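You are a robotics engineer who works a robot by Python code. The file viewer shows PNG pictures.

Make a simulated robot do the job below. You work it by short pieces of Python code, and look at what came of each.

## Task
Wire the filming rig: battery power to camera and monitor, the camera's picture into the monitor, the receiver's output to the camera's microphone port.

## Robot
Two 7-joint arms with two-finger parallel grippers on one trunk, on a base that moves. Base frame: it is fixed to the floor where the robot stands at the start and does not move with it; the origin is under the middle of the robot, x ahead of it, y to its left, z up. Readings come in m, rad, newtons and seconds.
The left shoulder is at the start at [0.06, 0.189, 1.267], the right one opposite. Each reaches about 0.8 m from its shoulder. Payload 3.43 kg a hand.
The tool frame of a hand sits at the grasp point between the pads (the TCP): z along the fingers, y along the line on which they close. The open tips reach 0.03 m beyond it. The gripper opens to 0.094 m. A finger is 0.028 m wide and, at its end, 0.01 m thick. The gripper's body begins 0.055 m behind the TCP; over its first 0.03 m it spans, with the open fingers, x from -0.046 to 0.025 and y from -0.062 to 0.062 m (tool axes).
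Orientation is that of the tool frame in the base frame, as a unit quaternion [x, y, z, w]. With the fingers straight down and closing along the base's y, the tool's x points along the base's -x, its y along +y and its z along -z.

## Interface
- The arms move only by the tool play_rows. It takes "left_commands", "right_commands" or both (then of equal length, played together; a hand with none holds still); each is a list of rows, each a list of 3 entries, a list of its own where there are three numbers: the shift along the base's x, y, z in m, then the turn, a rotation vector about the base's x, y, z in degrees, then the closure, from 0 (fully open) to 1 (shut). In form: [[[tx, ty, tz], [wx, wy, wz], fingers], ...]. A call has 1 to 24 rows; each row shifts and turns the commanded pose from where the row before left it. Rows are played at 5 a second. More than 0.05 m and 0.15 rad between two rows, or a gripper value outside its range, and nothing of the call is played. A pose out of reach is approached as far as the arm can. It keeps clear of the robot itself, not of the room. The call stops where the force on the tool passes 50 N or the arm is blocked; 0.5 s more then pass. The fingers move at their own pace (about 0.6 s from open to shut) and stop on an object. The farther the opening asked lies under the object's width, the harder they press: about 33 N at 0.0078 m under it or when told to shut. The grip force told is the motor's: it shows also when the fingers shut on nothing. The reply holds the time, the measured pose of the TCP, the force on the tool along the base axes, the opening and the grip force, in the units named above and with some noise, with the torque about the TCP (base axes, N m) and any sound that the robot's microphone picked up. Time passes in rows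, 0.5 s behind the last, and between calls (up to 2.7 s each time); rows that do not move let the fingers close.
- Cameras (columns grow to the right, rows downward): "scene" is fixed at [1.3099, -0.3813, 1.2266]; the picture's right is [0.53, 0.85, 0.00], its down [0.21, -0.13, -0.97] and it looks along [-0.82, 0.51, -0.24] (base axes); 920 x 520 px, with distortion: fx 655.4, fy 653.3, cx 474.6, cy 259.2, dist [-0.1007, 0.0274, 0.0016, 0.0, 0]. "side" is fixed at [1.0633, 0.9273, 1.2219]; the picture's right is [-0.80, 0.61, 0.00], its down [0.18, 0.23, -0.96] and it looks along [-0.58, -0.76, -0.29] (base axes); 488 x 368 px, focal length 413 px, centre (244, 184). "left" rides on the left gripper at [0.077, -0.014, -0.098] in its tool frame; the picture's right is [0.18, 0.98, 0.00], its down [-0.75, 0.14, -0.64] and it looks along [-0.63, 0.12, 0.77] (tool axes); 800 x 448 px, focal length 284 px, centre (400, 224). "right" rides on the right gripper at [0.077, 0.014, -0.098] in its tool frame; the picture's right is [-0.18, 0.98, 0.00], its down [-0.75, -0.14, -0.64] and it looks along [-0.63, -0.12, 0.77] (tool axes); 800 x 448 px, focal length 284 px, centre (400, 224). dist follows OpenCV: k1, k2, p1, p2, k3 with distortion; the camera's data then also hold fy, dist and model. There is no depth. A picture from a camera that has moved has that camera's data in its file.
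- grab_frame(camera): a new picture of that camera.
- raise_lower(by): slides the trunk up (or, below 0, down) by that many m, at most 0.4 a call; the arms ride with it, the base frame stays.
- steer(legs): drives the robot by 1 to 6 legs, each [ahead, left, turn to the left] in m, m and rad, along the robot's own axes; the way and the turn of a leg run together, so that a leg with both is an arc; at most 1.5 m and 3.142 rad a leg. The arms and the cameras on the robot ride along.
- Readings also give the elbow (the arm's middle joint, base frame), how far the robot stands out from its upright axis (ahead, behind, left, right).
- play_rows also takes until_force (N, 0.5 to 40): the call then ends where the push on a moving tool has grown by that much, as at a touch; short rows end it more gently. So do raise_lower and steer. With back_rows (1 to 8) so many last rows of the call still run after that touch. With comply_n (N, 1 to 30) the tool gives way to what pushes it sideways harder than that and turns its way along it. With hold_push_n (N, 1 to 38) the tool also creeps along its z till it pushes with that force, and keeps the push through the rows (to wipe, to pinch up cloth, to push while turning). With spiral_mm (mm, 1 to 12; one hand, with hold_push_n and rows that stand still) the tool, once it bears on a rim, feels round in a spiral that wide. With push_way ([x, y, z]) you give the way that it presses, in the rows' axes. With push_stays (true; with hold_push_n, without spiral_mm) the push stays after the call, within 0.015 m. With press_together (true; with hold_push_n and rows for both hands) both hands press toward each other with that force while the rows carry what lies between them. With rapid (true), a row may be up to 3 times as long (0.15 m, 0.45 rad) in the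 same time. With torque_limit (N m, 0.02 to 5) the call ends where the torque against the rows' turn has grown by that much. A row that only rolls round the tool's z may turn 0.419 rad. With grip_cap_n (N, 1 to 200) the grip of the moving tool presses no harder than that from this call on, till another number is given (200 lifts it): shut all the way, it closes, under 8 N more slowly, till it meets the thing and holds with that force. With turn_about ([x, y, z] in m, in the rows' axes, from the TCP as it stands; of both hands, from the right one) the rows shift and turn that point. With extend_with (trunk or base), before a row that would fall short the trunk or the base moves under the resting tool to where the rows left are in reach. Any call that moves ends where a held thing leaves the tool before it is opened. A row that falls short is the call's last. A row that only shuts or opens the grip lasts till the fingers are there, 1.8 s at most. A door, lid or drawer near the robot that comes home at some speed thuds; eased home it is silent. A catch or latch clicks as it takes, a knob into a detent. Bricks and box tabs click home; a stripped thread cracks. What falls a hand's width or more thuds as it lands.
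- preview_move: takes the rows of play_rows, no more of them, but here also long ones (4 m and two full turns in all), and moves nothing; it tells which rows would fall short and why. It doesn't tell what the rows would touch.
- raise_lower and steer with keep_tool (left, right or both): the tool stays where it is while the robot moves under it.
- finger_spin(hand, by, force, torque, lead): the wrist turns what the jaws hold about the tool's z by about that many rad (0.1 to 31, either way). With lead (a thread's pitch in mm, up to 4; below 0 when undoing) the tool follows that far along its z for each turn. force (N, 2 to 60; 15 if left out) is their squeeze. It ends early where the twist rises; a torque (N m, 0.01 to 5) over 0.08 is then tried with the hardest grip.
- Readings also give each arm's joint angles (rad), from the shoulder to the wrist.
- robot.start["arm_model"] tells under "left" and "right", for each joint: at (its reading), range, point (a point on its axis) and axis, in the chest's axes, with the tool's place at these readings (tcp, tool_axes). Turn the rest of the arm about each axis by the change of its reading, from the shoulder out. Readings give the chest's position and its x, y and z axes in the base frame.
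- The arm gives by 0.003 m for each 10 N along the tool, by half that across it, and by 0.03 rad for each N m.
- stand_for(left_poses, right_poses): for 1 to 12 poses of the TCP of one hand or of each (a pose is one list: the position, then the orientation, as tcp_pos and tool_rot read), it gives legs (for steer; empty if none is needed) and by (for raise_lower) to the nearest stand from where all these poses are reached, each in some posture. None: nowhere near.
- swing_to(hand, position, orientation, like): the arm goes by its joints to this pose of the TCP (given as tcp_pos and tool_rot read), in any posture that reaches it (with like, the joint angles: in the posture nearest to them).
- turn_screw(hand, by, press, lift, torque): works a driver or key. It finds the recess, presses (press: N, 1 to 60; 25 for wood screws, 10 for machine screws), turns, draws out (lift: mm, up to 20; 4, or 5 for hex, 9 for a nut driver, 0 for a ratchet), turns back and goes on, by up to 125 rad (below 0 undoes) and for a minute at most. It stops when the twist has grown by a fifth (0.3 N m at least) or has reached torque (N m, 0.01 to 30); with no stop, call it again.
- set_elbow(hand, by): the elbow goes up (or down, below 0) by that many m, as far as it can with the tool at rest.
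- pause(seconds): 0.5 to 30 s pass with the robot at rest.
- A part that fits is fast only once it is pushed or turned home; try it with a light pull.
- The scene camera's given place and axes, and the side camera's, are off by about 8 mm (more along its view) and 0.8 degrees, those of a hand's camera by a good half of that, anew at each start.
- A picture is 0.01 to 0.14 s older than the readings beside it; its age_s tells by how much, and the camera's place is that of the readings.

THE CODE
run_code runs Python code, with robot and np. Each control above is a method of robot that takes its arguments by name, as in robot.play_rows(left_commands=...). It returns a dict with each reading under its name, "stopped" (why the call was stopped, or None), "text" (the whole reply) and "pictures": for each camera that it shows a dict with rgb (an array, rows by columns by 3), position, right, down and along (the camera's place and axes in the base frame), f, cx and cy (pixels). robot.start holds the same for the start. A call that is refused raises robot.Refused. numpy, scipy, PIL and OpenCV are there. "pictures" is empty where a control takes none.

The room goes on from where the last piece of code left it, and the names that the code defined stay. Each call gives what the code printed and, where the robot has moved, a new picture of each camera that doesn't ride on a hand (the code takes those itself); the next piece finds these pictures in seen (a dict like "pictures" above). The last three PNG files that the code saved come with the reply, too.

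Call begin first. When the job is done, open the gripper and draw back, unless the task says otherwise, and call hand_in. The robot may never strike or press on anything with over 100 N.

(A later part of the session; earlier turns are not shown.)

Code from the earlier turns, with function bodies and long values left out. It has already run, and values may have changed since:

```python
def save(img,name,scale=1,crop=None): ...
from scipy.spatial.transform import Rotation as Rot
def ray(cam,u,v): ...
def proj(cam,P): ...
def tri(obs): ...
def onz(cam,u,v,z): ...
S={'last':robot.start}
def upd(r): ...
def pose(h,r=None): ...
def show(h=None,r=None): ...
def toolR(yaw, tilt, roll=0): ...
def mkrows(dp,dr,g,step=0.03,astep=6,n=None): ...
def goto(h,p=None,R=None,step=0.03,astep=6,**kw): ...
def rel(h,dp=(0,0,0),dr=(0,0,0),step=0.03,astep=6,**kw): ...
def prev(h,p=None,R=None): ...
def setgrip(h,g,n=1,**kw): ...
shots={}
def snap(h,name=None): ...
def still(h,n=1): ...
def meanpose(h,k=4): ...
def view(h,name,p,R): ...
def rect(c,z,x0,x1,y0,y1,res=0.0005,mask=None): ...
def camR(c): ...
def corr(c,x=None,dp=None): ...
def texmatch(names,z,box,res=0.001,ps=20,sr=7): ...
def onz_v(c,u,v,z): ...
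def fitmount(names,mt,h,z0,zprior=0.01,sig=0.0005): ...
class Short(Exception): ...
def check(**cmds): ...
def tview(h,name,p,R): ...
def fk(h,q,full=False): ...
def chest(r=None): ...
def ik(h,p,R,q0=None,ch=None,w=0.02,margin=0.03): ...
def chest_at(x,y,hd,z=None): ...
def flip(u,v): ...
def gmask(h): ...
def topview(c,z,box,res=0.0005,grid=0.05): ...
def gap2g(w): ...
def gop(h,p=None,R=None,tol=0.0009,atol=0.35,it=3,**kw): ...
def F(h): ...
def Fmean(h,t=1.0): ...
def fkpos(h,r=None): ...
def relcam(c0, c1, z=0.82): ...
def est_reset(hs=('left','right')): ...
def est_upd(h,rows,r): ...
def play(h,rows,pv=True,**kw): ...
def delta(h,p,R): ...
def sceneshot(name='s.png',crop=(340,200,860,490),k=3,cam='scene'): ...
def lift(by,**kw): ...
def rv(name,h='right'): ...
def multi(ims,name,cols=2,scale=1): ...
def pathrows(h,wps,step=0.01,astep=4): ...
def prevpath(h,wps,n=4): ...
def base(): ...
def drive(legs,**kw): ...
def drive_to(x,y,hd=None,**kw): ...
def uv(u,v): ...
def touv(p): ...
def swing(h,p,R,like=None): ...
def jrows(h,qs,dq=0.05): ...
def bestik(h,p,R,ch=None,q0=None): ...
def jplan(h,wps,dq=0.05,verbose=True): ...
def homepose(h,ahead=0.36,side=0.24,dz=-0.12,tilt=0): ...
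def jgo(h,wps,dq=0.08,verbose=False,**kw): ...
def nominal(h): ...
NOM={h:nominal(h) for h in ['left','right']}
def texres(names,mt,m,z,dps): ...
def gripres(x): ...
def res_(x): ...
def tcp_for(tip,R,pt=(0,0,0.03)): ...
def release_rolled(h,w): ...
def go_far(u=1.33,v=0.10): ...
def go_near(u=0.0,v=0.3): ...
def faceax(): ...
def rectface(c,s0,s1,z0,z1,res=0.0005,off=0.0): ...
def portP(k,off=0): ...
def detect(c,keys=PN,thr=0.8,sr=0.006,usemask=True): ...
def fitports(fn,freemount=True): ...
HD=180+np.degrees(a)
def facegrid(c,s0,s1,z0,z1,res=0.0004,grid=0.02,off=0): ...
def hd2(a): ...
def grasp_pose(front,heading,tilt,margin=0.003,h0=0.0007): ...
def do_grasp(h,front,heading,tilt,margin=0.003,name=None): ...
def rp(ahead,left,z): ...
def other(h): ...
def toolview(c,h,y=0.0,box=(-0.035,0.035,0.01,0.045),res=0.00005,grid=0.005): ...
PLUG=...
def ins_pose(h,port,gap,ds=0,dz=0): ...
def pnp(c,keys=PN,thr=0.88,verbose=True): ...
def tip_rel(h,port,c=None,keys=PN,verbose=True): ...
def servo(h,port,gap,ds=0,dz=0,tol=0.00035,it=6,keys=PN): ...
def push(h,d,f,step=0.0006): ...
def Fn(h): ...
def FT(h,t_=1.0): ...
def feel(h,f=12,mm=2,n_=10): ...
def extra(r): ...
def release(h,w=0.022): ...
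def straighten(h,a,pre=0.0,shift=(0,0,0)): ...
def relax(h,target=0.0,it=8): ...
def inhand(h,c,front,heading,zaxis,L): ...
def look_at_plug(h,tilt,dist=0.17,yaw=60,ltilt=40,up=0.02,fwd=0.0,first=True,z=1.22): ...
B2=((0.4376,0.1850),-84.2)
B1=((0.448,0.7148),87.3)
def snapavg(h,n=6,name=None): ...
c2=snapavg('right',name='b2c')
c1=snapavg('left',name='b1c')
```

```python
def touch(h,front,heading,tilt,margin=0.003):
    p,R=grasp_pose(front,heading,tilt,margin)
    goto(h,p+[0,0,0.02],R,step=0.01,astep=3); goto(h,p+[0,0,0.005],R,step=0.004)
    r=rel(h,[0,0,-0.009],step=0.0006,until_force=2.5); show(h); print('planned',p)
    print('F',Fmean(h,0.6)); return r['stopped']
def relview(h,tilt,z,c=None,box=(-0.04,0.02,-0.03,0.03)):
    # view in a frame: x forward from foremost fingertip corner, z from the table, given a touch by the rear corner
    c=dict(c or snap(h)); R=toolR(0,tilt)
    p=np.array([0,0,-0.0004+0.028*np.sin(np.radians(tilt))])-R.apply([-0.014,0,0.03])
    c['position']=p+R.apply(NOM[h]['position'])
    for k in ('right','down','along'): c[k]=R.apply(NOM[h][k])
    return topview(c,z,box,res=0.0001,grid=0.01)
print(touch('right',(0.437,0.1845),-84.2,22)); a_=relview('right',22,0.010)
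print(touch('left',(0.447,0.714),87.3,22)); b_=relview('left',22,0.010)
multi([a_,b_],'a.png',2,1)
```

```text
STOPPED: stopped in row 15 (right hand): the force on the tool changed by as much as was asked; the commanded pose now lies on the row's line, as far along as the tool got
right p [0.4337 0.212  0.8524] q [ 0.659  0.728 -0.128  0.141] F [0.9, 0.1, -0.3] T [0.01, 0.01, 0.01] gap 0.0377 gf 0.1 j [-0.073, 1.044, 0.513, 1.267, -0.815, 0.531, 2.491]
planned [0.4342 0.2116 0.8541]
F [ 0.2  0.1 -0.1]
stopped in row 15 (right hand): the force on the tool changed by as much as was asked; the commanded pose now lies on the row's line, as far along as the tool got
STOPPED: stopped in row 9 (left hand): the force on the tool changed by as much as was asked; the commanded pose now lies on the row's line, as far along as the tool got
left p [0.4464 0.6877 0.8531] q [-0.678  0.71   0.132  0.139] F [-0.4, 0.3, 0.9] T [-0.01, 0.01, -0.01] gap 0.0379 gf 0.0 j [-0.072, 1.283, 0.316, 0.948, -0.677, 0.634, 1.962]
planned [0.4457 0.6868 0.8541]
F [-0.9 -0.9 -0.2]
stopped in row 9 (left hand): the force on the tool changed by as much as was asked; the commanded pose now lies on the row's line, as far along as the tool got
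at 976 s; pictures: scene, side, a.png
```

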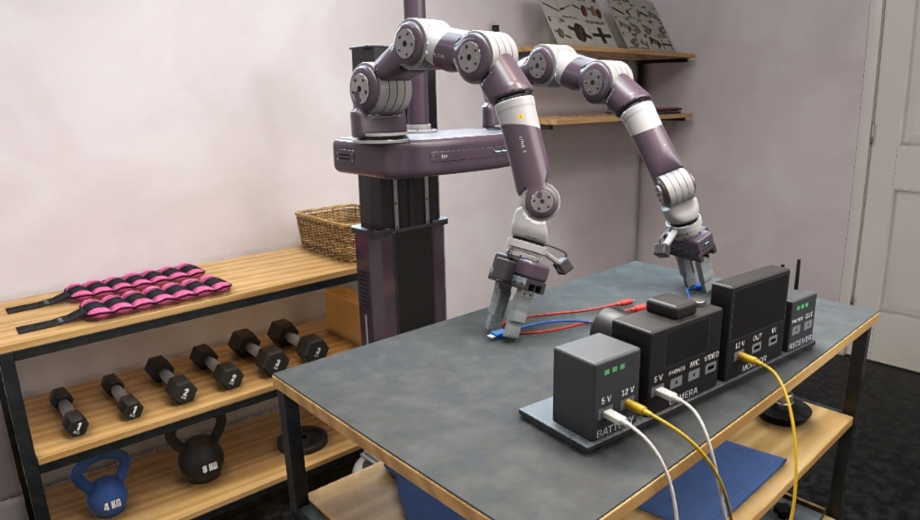

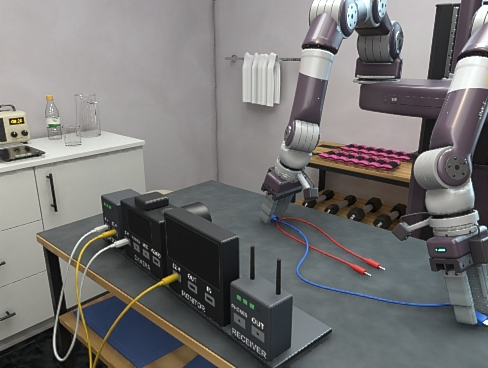

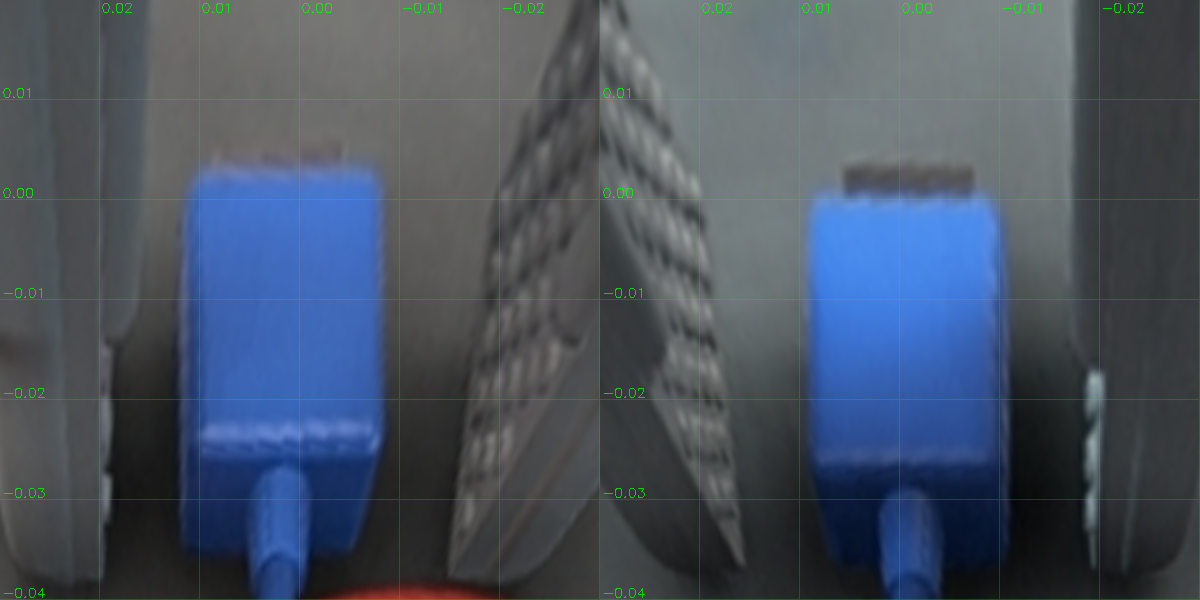

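```python
h='left'
rel(h,np.array([0,0,0.003])-hd2(87.3)*0.002,step=0.002)
r=rel(h,[0,0,-0.007],step=0.0006,until_force=2.5); show(h)
b_=relview('left',22,0.010); save(b_,'a.png')
```

```text
STOPPED: stopped in row 9 (left hand): the force on the tool changed by as much as was asked; the commanded pose now lies on the row's line, as far along as the tool got
left p [0.4454 0.6844 0.8536] q [-0.678  0.71   0.132  0.139] F [-0.1, -0.1, 0.4] T [-0.03, 0.02, -0.02] gap 0.0379 gf 0.0 j [-0.075, 1.285, 0.316, 0.946, -0.674, 0.635, 1.962]
at 979 s; pictures: scene, side, a.png
```

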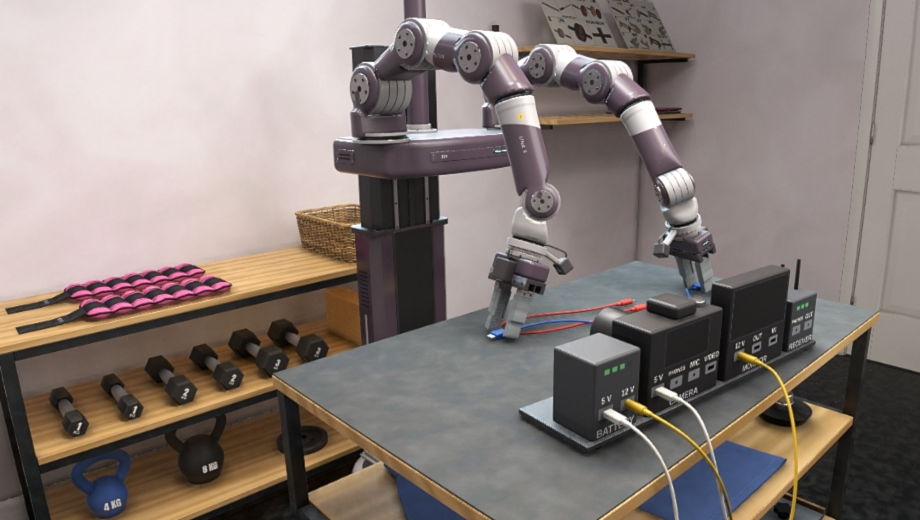

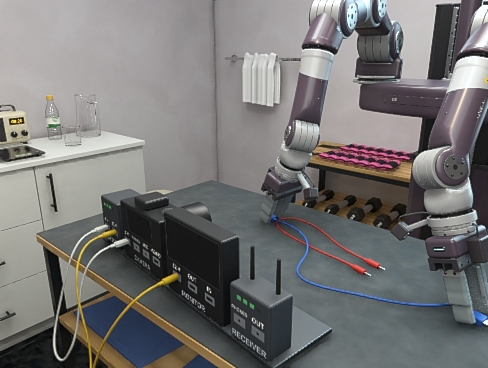

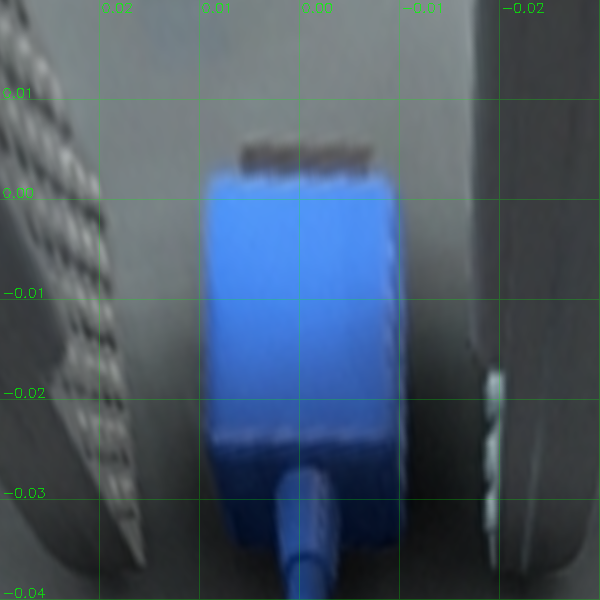

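```python
ims=[]
for h in ('left','right'):
    setgrip(h,1.0); print('F',Fmean(h,0.6)); show(h); ims.append(relview(h,22,0.010))
for h in ('left','right'):
    rel(h,[0,0,0.02],step=0.004); show(h); ims.append(relview(h,22,0.010))
multi(ims,'a.png',2,1)
```

```text
F [-0.1  0.4  2. ]
left p [0.4451 0.686  0.8535] q [-0.678  0.71   0.132  0.139] F [-0.1, 0.4, 2.0] T [0.04, -0.02, 0.02] gap 0.0189 gf 32.7 j [-0.075, 1.283, 0.316, 0.948, -0.675, 0.637, 1.962]
F [0.  0.6 0. ]
right p [0.4333 0.2117 0.8525] q [ 0.658  0.729 -0.128  0.14 ] F [0.0, 0.6, 0.0] T [-0.02, -0.01, -0.01] gap 0.019 gf 32.9 j [-0.072, 1.044, 0.513, 1.269, -0.813, 0.531, 2.489]
left p [0.4455 0.6861 0.8731] q [-0.678  0.71   0.132  0.139] F [-0.4, -0.5, -0.5] T [0.03, 0.07, 0.01] gap 0.0189 gf 32.7 j [-0.073, 1.218, 0.328, 0.993, -0.668, 0.641, 1.953]
right p [0.4338 0.2124 0.8723] q [ 0.658  0.729 -0.128  0.14 ] F [-0.6, 0.3, -0.7] T [0.0, 0.01, -0.02] gap 0.019 gf 32.9 j [-0.073, 0.983, 0.515, 1.314, -0.798, 0.539, 2.47]
at 984 s; pictures: scene, side, a.png
```

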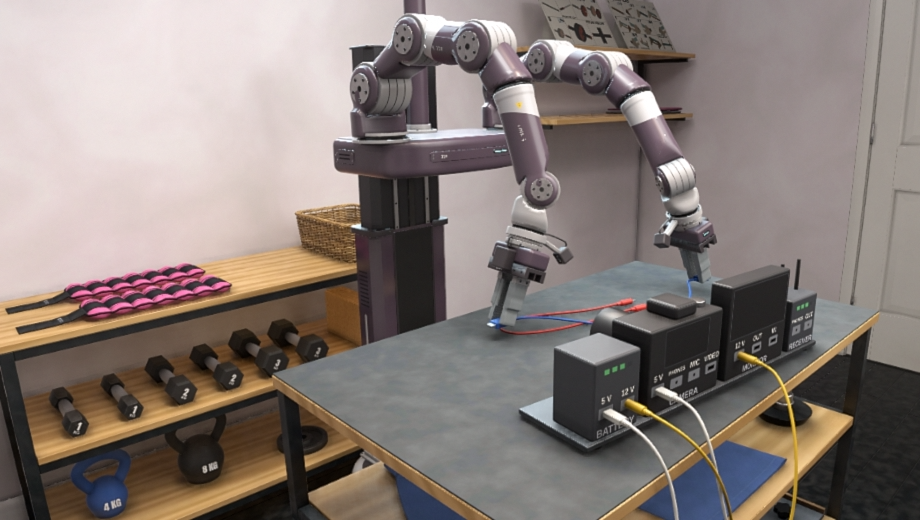

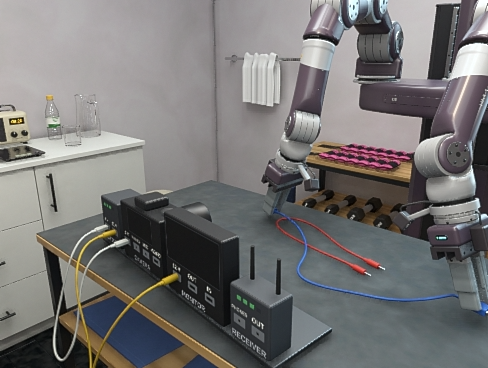

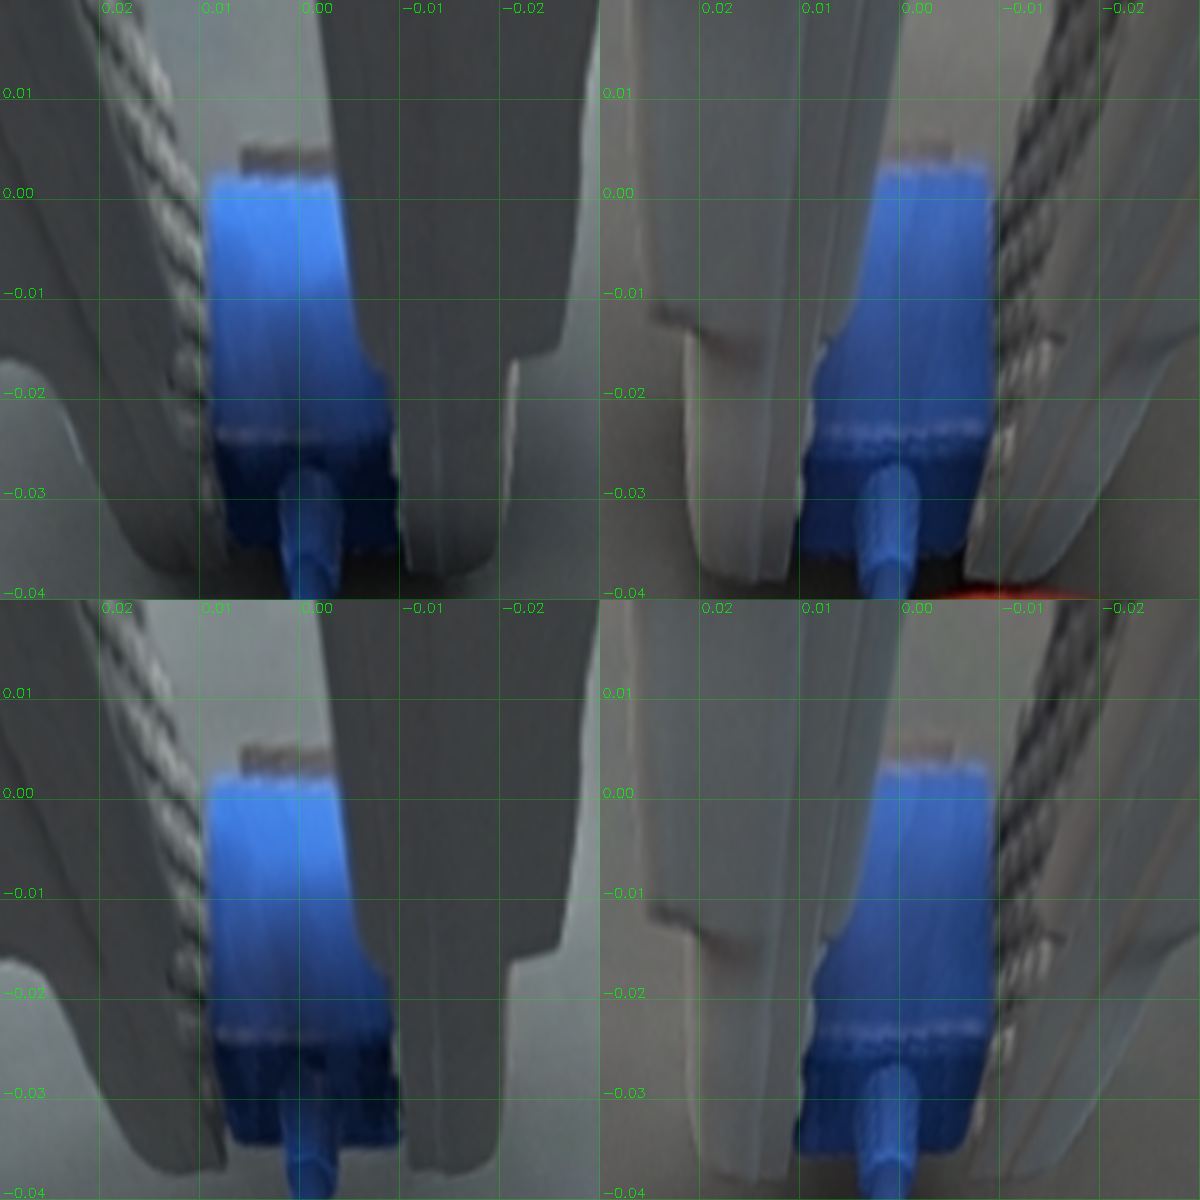

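```python
lift(0.12)
jgo('left',[(np.array([0.42,0.63,1.10]),toolR(60,18))],dq=0.06)
jgo('right',[(np.array([0.44,0.26,1.10]),toolR(-50,18))],dq=0.06)
jgo('left',[(rp(0.45,0.17,1.22),toolR(11,15))],dq=0.06)
jgo('right',[(rp(0.45,-0.17,1.22),toolR(11,15))],dq=0.06)
c=look_at_plug('right',22); save(c['rgb'],'a.png')
save(toolview(c,'right',y=0.0,box=(-0.04,0.035,0.005,0.05),res=0.00007),'b.png'); shots['br']=c
```

```text
q [-0.25  0.36  0.98  1.    1.1   0.54 -1.7 ] 0.0 0.0
31 rows; min [0.3412 0.4258 1.1877] max [0.4768 0.5976 1.218 ]
camera in tool frame [-0.0073  0.1698  0.0046]
at 1019 s; pictures: scene, side, a.png, b.png
```

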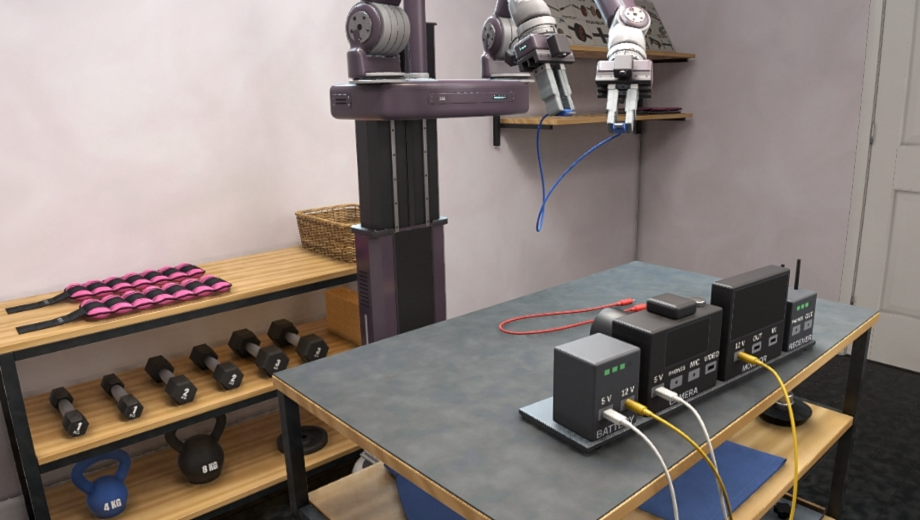

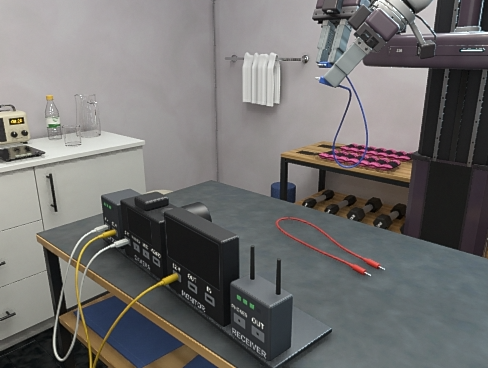

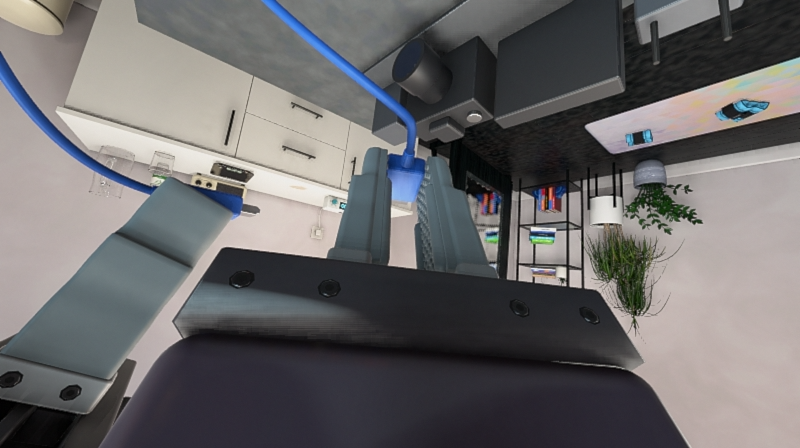

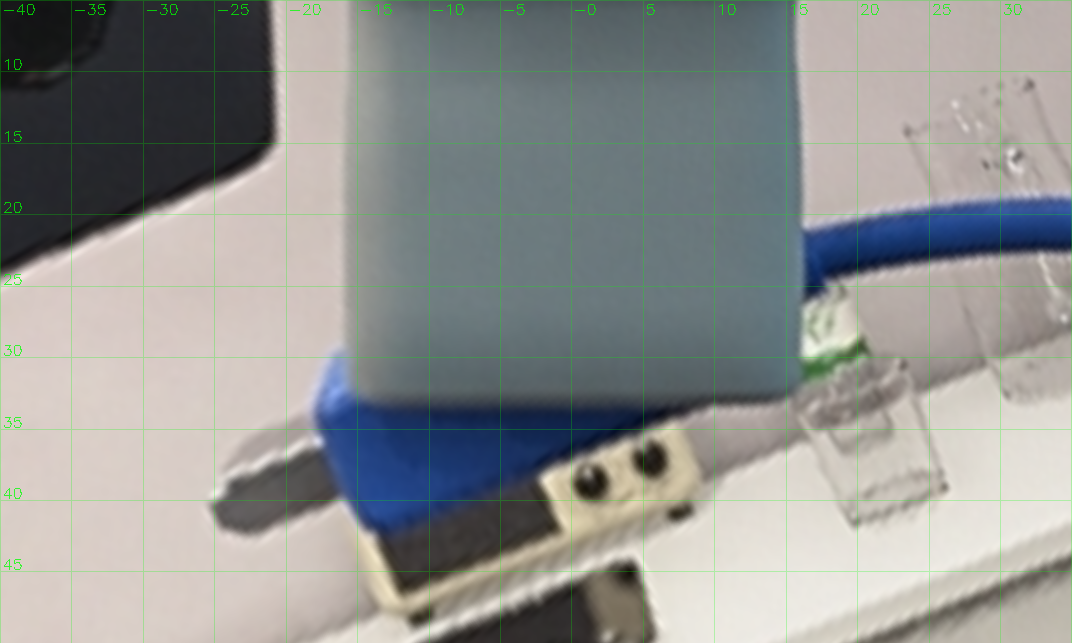

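```python
PLUG['right']=dict(tip=np.array([-0.0233,0,0.0390]),tilt=22.9,L=0.0085)
jgo('left',[(rp(0.45,0.22,1.22),toolR(11,15))],dq=0.06)
jgo('right',[(rp(0.45,-0.20,1.22),toolR(11,15))],dq=0.06)
c=look_at_plug('left',22); save(c['rgb'],'a.png'); shots['bl']=c
save(toolview(c,'left',box=(-0.04,0.035,0.005,0.05),res=0.00007),'b.png')
```

```text
q [-0.23  0.41  0.88  1.11  1.17  0.53 -1.8 ] 0.0 0.0
29 rows; min [0.411  0.2448 1.1872] max [0.4658 0.4835 1.2182]
camera in tool frame [-0.0052 -0.1643  0.0128]
at 1042 s; pictures: scene, side, a.png, b.png
```

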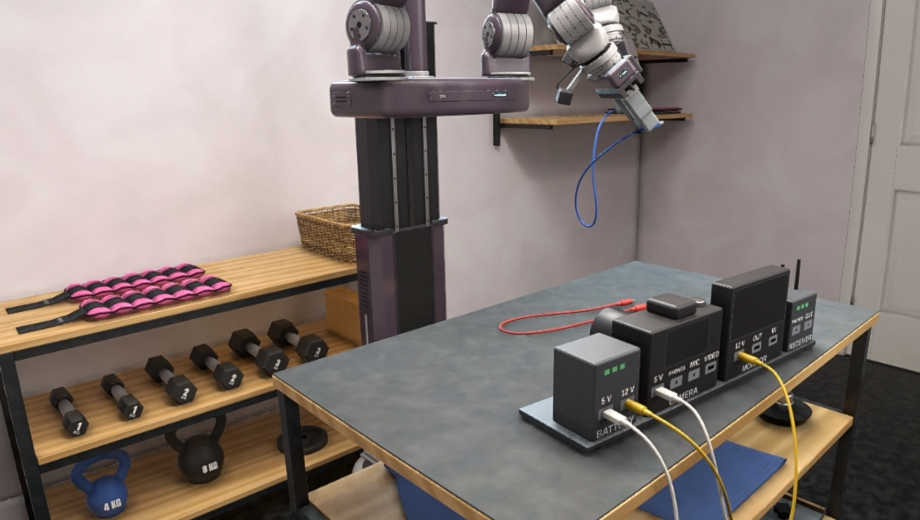

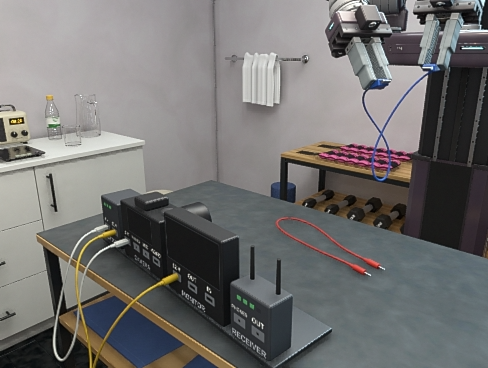

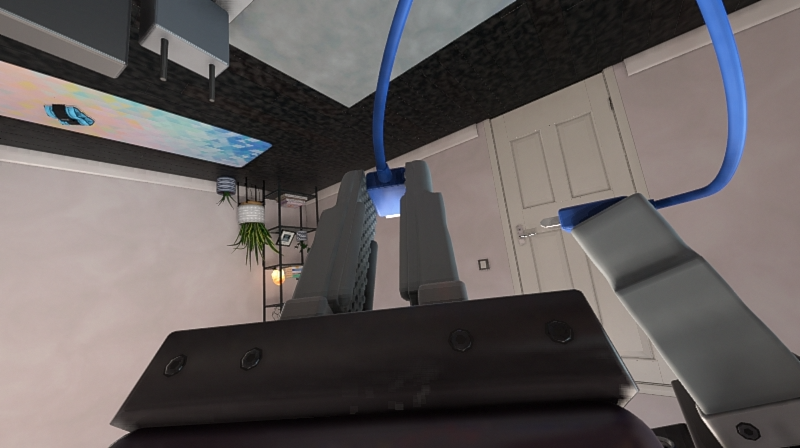

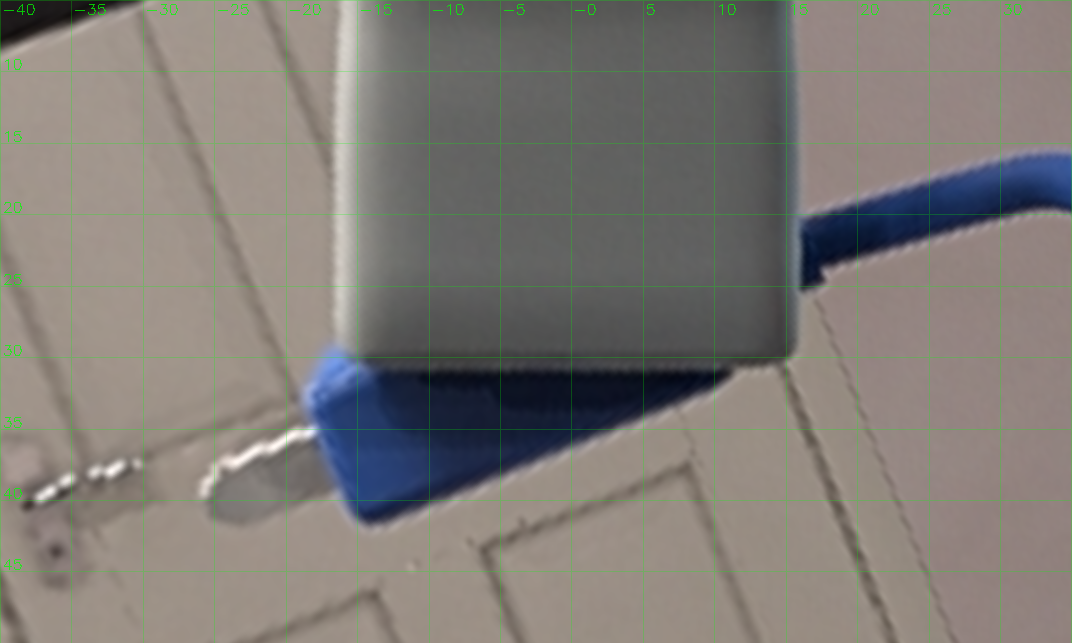

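```python
PLUG['left']=dict(tip=np.array([-0.0237,0,0.0394]),tilt=22.5,L=0.0085)
jgo('right',[(rp(0.42,-0.17,1.25),toolR(11,15))],dq=0.06)
jgo('left',[(rp(0.42,0.17,1.25),toolR(11,15))],dq=0.06)
lift(0.03)
print(touv((1.45,0.54)))
go_far(1.40,0.26)
r=drive_to(1.45,0.54,HD-360); print(r['stopped']); show('left'); show('right')
```

```text
(np.float64(1.526396273502447), np.float64(0.2534056357657486))
base [-0.1051  0.3449  0.195 ] stands [0.442, 0.26, 0.267, 0.261]
base [-0.268   1.1978  0.186 ] stands [0.447, 0.26, 0.265, 0.259]
base [-0.096  1.29  -1.396] stands [0.447, 0.265, 0.263, 0.266]
base [ 1.087   1.5169 -2.948 ] stands [0.447, 0.261, 0.262, 0.266]
base [ 1.321   0.5194 -2.952 ] stands [0.447, 0.261, 0.263, 0.263]
base [ 1.4447  0.5387 -3.068 ] stands [0.445, 0.254, 0.259, 0.258]
None
left p [1.0412 0.3446 1.2804] q [ 0.991  0.035 -0.133  0.007] F [0.4, 0.4, -0.4] T [-0.03, -0.01, -0.02] gap 0.0189 gf 32.9 j [-0.08, 0.147, 0.297, 2.103, -0.079, 0.332, 0.15]
right p [1.0181 0.6849 1.2799] q [ 0.991  0.035 -0.131  0.006] F [1.2, -0.4, -0.3] T [-0.05, 0.0, 0.01] gap 0.0189 gf 33.0 j [-0.045, 0.223, 0.155, 2.194, -0.037, 0.305, 0.08]
at 1085 s; pictures: scene, side
```

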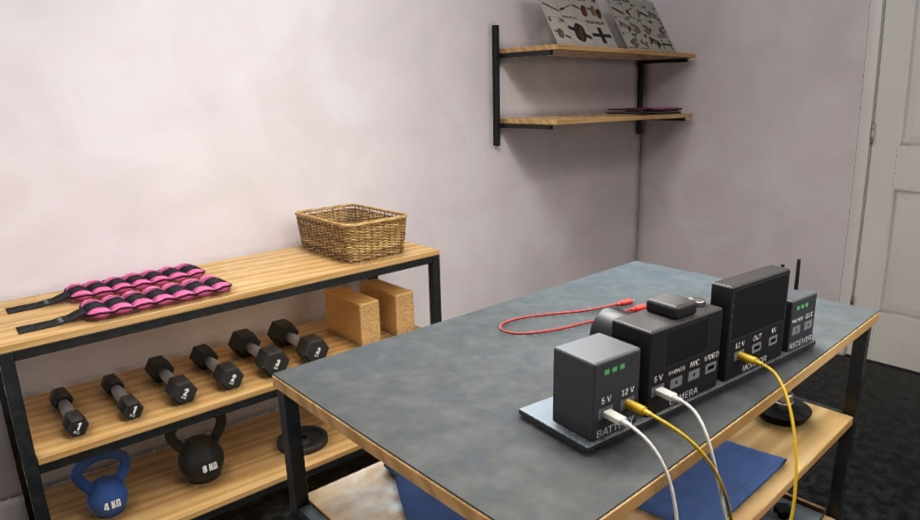

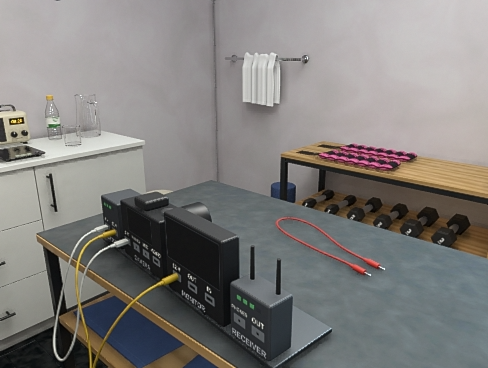

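```python
drive_to(1.47,0.54,HD-360)
lift(1.14-chest()[0][2])
jgo('right',[(np.array([0.95,0.58,1.01]),toolR(HD,15))],dq=0.05)
h='left'; port='cvid'; R=ins_pose(h,port,0.04)[1]
jgo(h,[(ins_pose(h,port,0.08,dz=0.07)[0],R),(ins_pose(h,port,0.04,dz=0.01)[0],R)],dq=0.04,verbose=True)
upd(robot.pause(seconds=0.6)); show(h)
e,a,c=tip_rel(h,port); save(c['rgb'],'a.png')
```

```text
base [ 1.474   0.5434 -3.073 ] stands [0.436, 0.263, 0.26, 0.257]
q [-0.01  0.66  0.23  1.57 -0.01  0.29  0.02] 0.0 0.0
q [-0.01  0.9   0.21  1.35 -0.01  0.29  0.02] 0.0 0.0
21 rows; min [0.8646 0.3102 0.903 ] max [1.0518 0.3434 1.0207]
left p [0.8691 0.3098 0.902 ] q [ 0.98   0.036 -0.195  0.007] F [0.0, -0.9, -0.8] T [-0.04, 0.03, 0.03] gap 0.0189 gf 32.7 j [-0.005, 0.874, 0.236, 1.356, -0.005, 0.279, 0.012]
ports ['mout', 'min'] res px 0.02 d [ 0.2 -0.9 -0.2 -0.6 -0.4  0.5]
tip (gap,side,up) mm: by reading [40.3  2.4 10.2] by picture [40.52  1.31 10.01] angles [ 0.07  0.01 -0.08]
at 1100 s; pictures: scene, side, a.png
```

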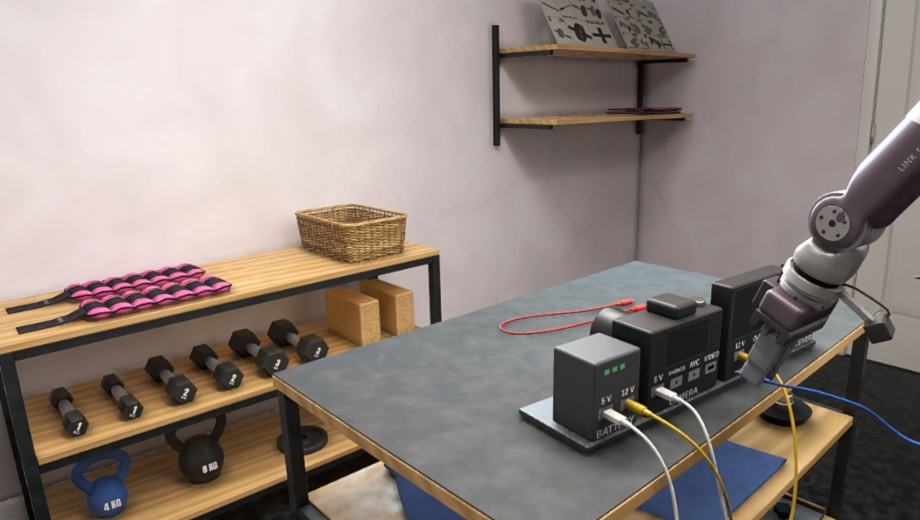

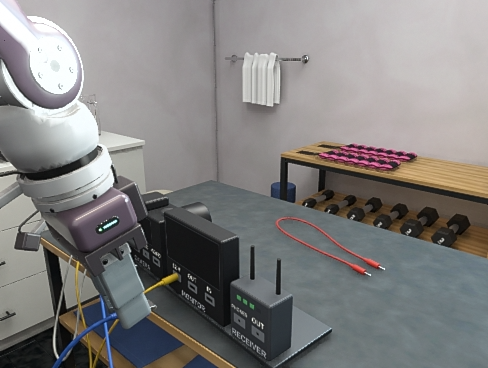

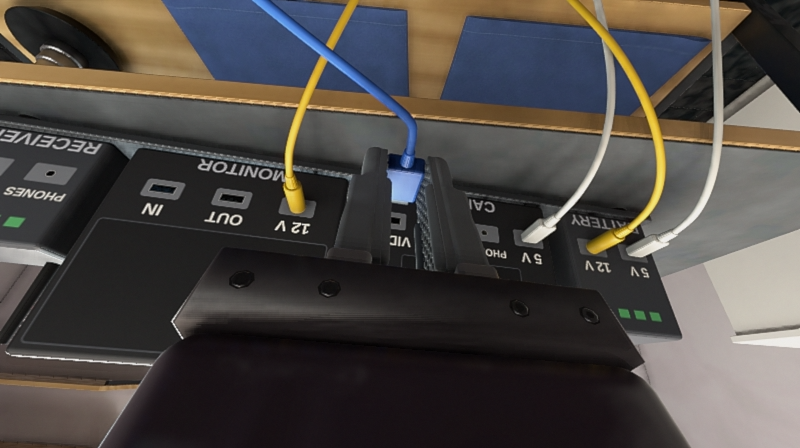

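```python
r=goto(h,*ins_pose(h,port,0.03),step=0.005,until_force=4); print(r['stopped'])
r=goto(h,*ins_pose(h,port,0.012),step=0.003,until_force=4); print(r['stopped'])
e,a,c=tip_rel(h,port)
e=servo(h,port,0.003,dz=0.0005,tol=0.0004)
e,a,c=tip_rel(h,port); save(c['rgb'],'a.png'); print(Fn(h)); save(c['rgb'],'b.png',8,(360,150,460,240))
```

```text
None
None
ports ['cph', 'mout', 'min'] res px 0.02 d [-0.2  0.1  0.8 -1.   0.8  0.4]
tip (gap,side,up) mm: by reading [11.7  1.1 -0.4] by picture [11.41  1.03  0.56] angles [ 0.04  0.11 -0.02]
  tip [11.41  1.03  0.55] [ 0.04  0.11 -0.02]
  tip [3.63 0.41 0.89] [ 0.04 -0.01 -0.01]
  tip [ 3.58 -0.38  0.85] [ 0.03  0.13 -0.03]
ports ['cph', 'mout', 'min'] res px 0.02 d [ 0.3  0.4  0.2 -0.9 -0.   0.2]
tip (gap,side,up) mm: by reading [ 3.3 -0.6  0.6] by picture [ 3.58 -0.38  0.85] angles [ 0.03  0.13 -0.03]
[ 0.   0.2 -0.9]
at 1105 s; pictures: scene, side, a.png, b.png
```

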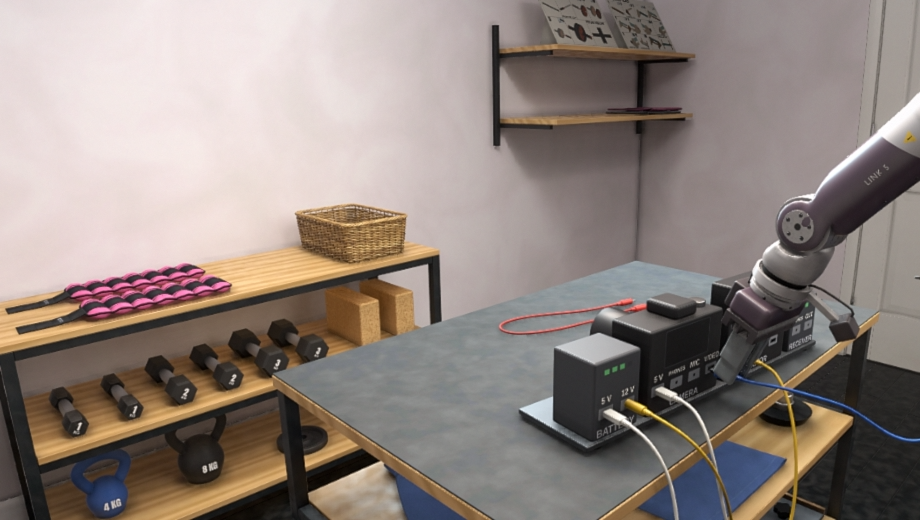

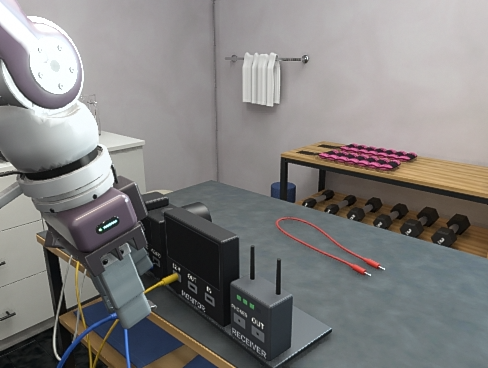

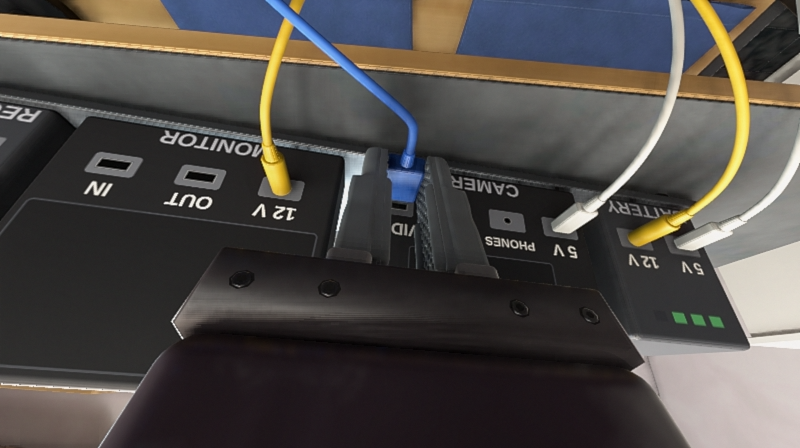

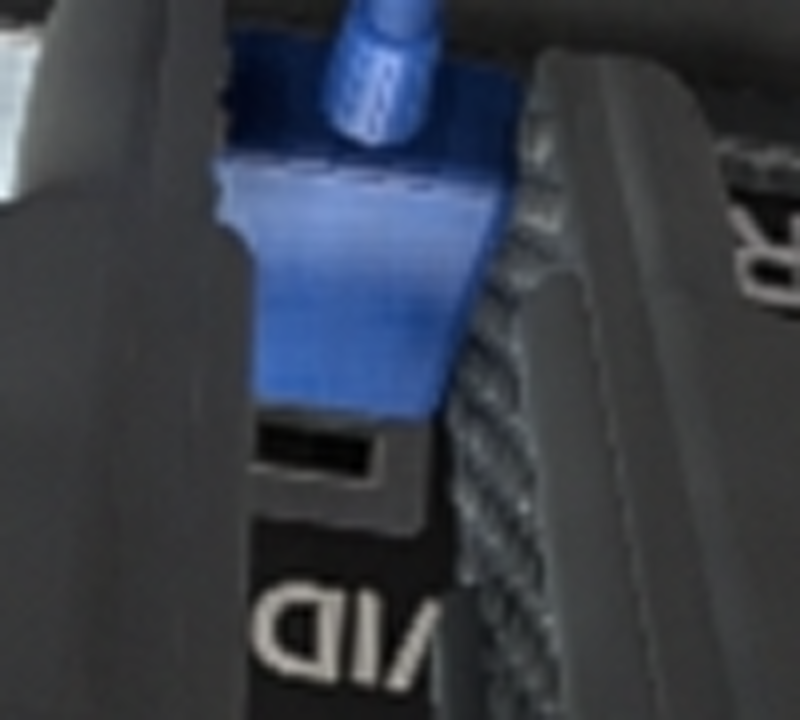

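```python
n_,t_=faceax()
rel(h,t_*0.0002,step=0.001)
r=push(h,0.008,4); print(Fn(h)); e,a,c=tip_rel(h,port); save(c['rgb'],'a.png',8,(360,150,460,240))
if e[0]>-0.002:
    r=feel(h,10,2); e,a,c=tip_rel(h,port); save(c['rgb'],'b.png',8,(360,150,460,240)); show(h)
```

```text
STOPPED: stopped in row 5 (left hand): the force on the tool changed by as much as was asked; the commanded pose now lies on the row's line, as far along as the tool got
[]
[ 0.3  0.7 -0.1]
ports ['cph', 'mout', 'min'] res px 0.02 d [-0.9  0.4  0.1 -0.9  0.5 -0. ]
tip (gap,side,up) mm: by reading [ 2.2 -0.9  1.4] by picture [ 1.35 -0.47  1.64] angles [ 0.04  0.1  -0.02]
STOPPED: stopped in row 10 (left hand): it sank and bears again, or is held from two sides; the commanded pose is now the measured one
['stopped in row 10 (left hand): it sank and bears again, or is held from two sides; the commanded pose is now the measured one'] [3.1 1.2 0.6] 0.0189
ports ['cph', 'mout', 'min'] res px 0.01 d [ 0.1  0.4 -0.3 -0.8 -0.4 -1. ]
tip (gap,side,up) mm: by reading [-5.7 -0.5  2. ] by picture [-5.48  0.01  1.6 ] angles [ 2.3  -2.83 -0.25]
left p [0.8222 0.3052 0.8952] q [ 0.985  0.037 -0.171 -0.014] F [3.0, 1.4, 0.6] T [0.01, -0.07, -0.03] gap 0.0189 gf 33.8 j [0.016, 1.105, 0.11, 1.045, 0.086, 0.538, -0.077]
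at 1119 s; pictures: scene, side, a.png, b.png
```

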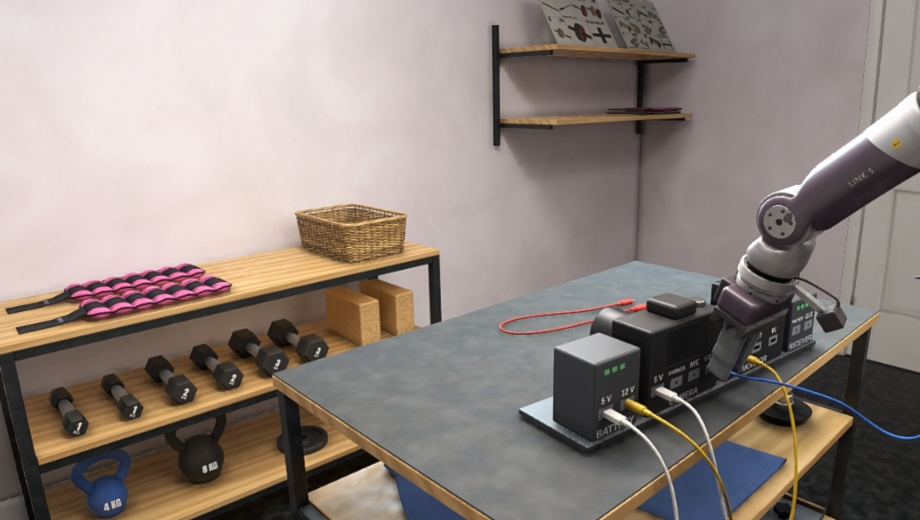

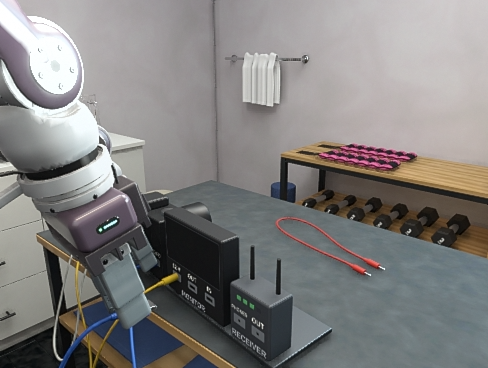

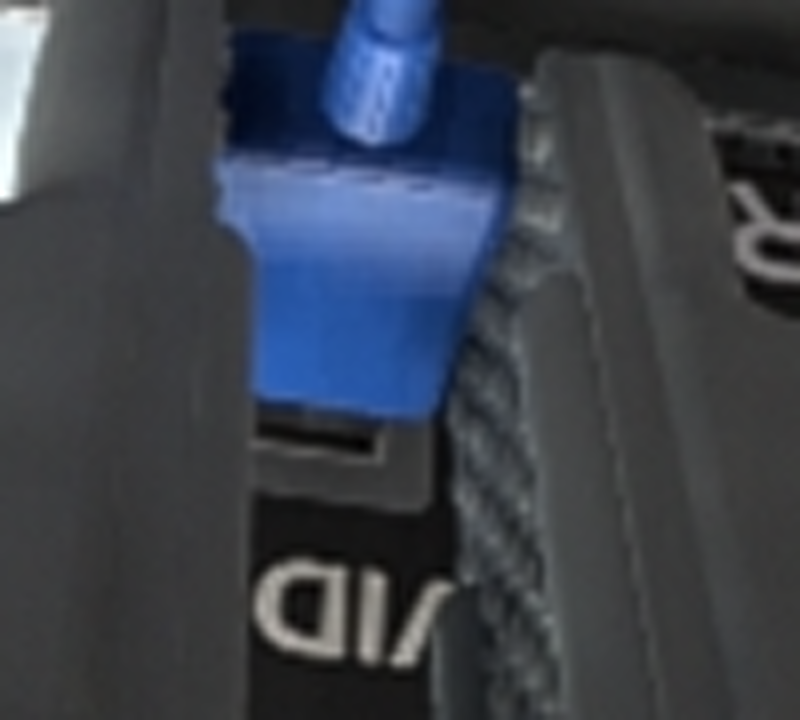

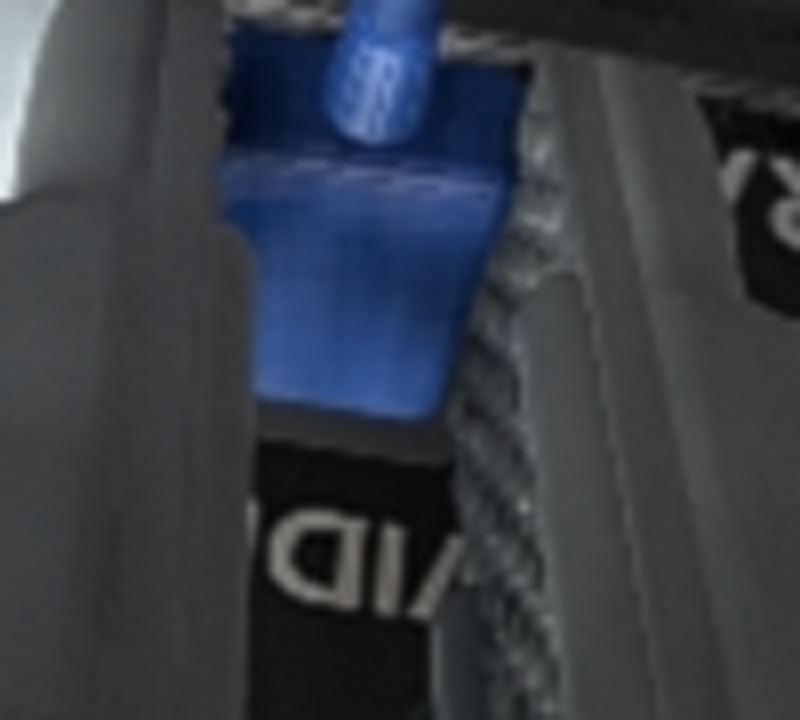

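```python
r=straighten(h,a,pre=0.7); print(extra(r),Fn(h)); e,a,c=tip_rel(h,port)
relax(h,2); e,a,c=tip_rel(h,port)
r=push(h,0.011,15,step=0.0005); print(extra(r),Fn(h)); e,a,c=tip_rel(h,port); save(c['rgb'],'a.png',8,(360,150,460,240))
```

```text
[] [ 2.7 -2.5  2.1]
ports ['cph', 'mout', 'min'] res px 0.01 d [ 0.5 -0.1 -0.6  0.7 -0.7  0.2]
tip (gap,side,up) mm: by reading [-6.1  0.1  2.4] by picture [-5.49  0.06  1.7 ] angles [0.02 0.94 0.24]
relaxed [3.1 0.8 0.9] 4
ports ['cph', 'mout', 'min'] res px 0.04 d [ 0.6  1.3  1.1 -0.3  0.5  0. ]
tip (gap,side,up) mm: by reading [-6.1 -1.2  0.5] by picture [-5.54  0.01  1.68] angles [0.12 0.78 0.  ]
STOPPED: stopped in row 20 (left hand): the force on the tool changed by as much as was asked; the commanded pose now lies on the row's line, as far along as the tool got
[]
['heard: snap', "stopped in row 20 (left hand): the force on the tool changed by as much as was asked; the commanded pose now lies on the row's line, as far along as the tool got"] [4.6 0.6 2.2]
ports ['cph', 'mout', 'min'] res px 0.01 d [ 0.7  0.1  1.3 -1.1  0.5 -0.2]
tip (gap,side,up) mm: by reading [-8.5 -0.   0.2] by picture [-7.9  -0.05  1.68] angles [-0.08  0.29  0.11]
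at 1129 s; pictures: scene, side, a.png
```

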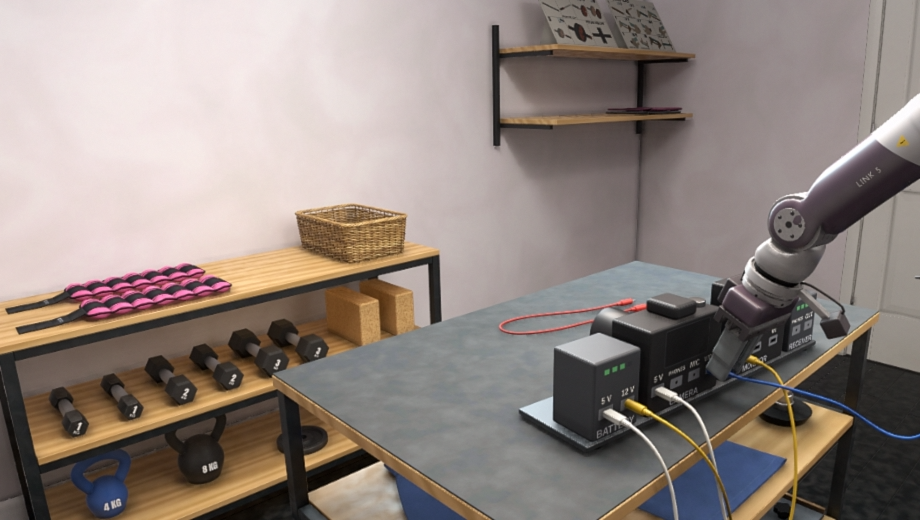

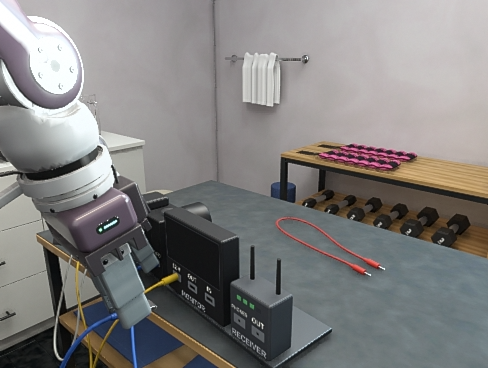

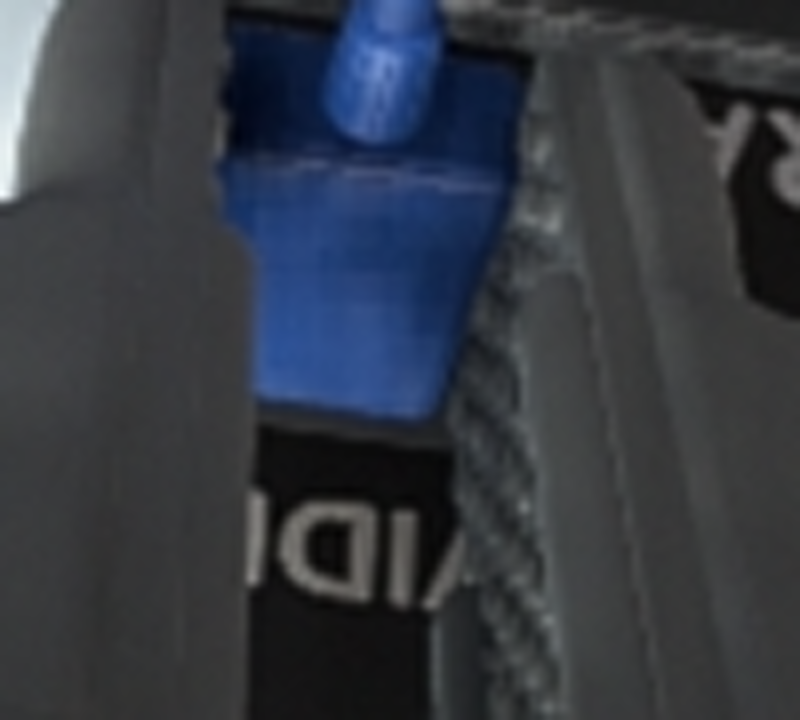

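```python
r=push(h,0.007,10,step=0.0005); print(extra(r),Fn(h)); e,a,c=tip_rel(h,port)
relax(h); e,a,c=tip_rel(h,port)
relax(h,-3.5); e,a,c=tip_rel(h,port)
relax(h); e,a,c=tip_rel(h,port)
if e[0]<-0.0075: release(h,0.030)
c=snap(h); save(c['rgb'],'a.png')
```

```text
STOPPED: stopped in row 12 (left hand): the force on the tool changed by as much as was asked; the commanded pose now lies on the row's line, as far along as the tool got
[]
["stopped in row 12 (left hand): the force on the tool changed by as much as was asked; the commanded pose now lies on the row's line, as far along as the tool got"] [4.4 0.5 3.2]
ports ['cph', 'mout', 'min'] res px 0.02 d [ 0.7 -0.   0.1 -0.3 -0.4  0.8]
tip (gap,side,up) mm: by reading [-8.6  0.2  1.7] by picture [-7.89 -0.05  1.7 ] angles [-0.28  0.5   0.1 ]
relaxed [-1.  -0.3  0.2] 3
ports ['cph', 'mout', 'min'] res px 0.03 d [-0.1  0.9 -0.7 -0.3 -0.6  1. ]
tip (gap,side,up) mm: by reading [-7.9 -0.8  2.5] by picture [-7.84 -0.06  1.74] angles [0.02 0.79 0.07]
relaxed [-3.7 -0.7 -0.5] 4
ports ['cph', 'mout', 'min'] res px 0.01 d [ 0.5 -0.7  0.7 -0.3  0.3 -0.1]
tip (gap,side,up) mm: by reading [-8.2  0.8  1. ] by picture [-7.75 -0.04  1.79] angles [0.04 1.2  0.08]
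relaxed [-0.2 -0.6  0.7] 2
ports ['cph', 'mout', 'min'] res px 0.01 d [ 0.1 -0.   0.1 -0.2  0.1  0.5]
tip (gap,side,up) mm: by reading [-7.8  0.1  1.6] by picture [-7.75 -0.06  1.76] angles [0.05 1.03 0.06]
[] [-0.1 -0.6  0.2] 0.0297
[]
[]
at 1146 s; pictures: scene, side, a.png
```

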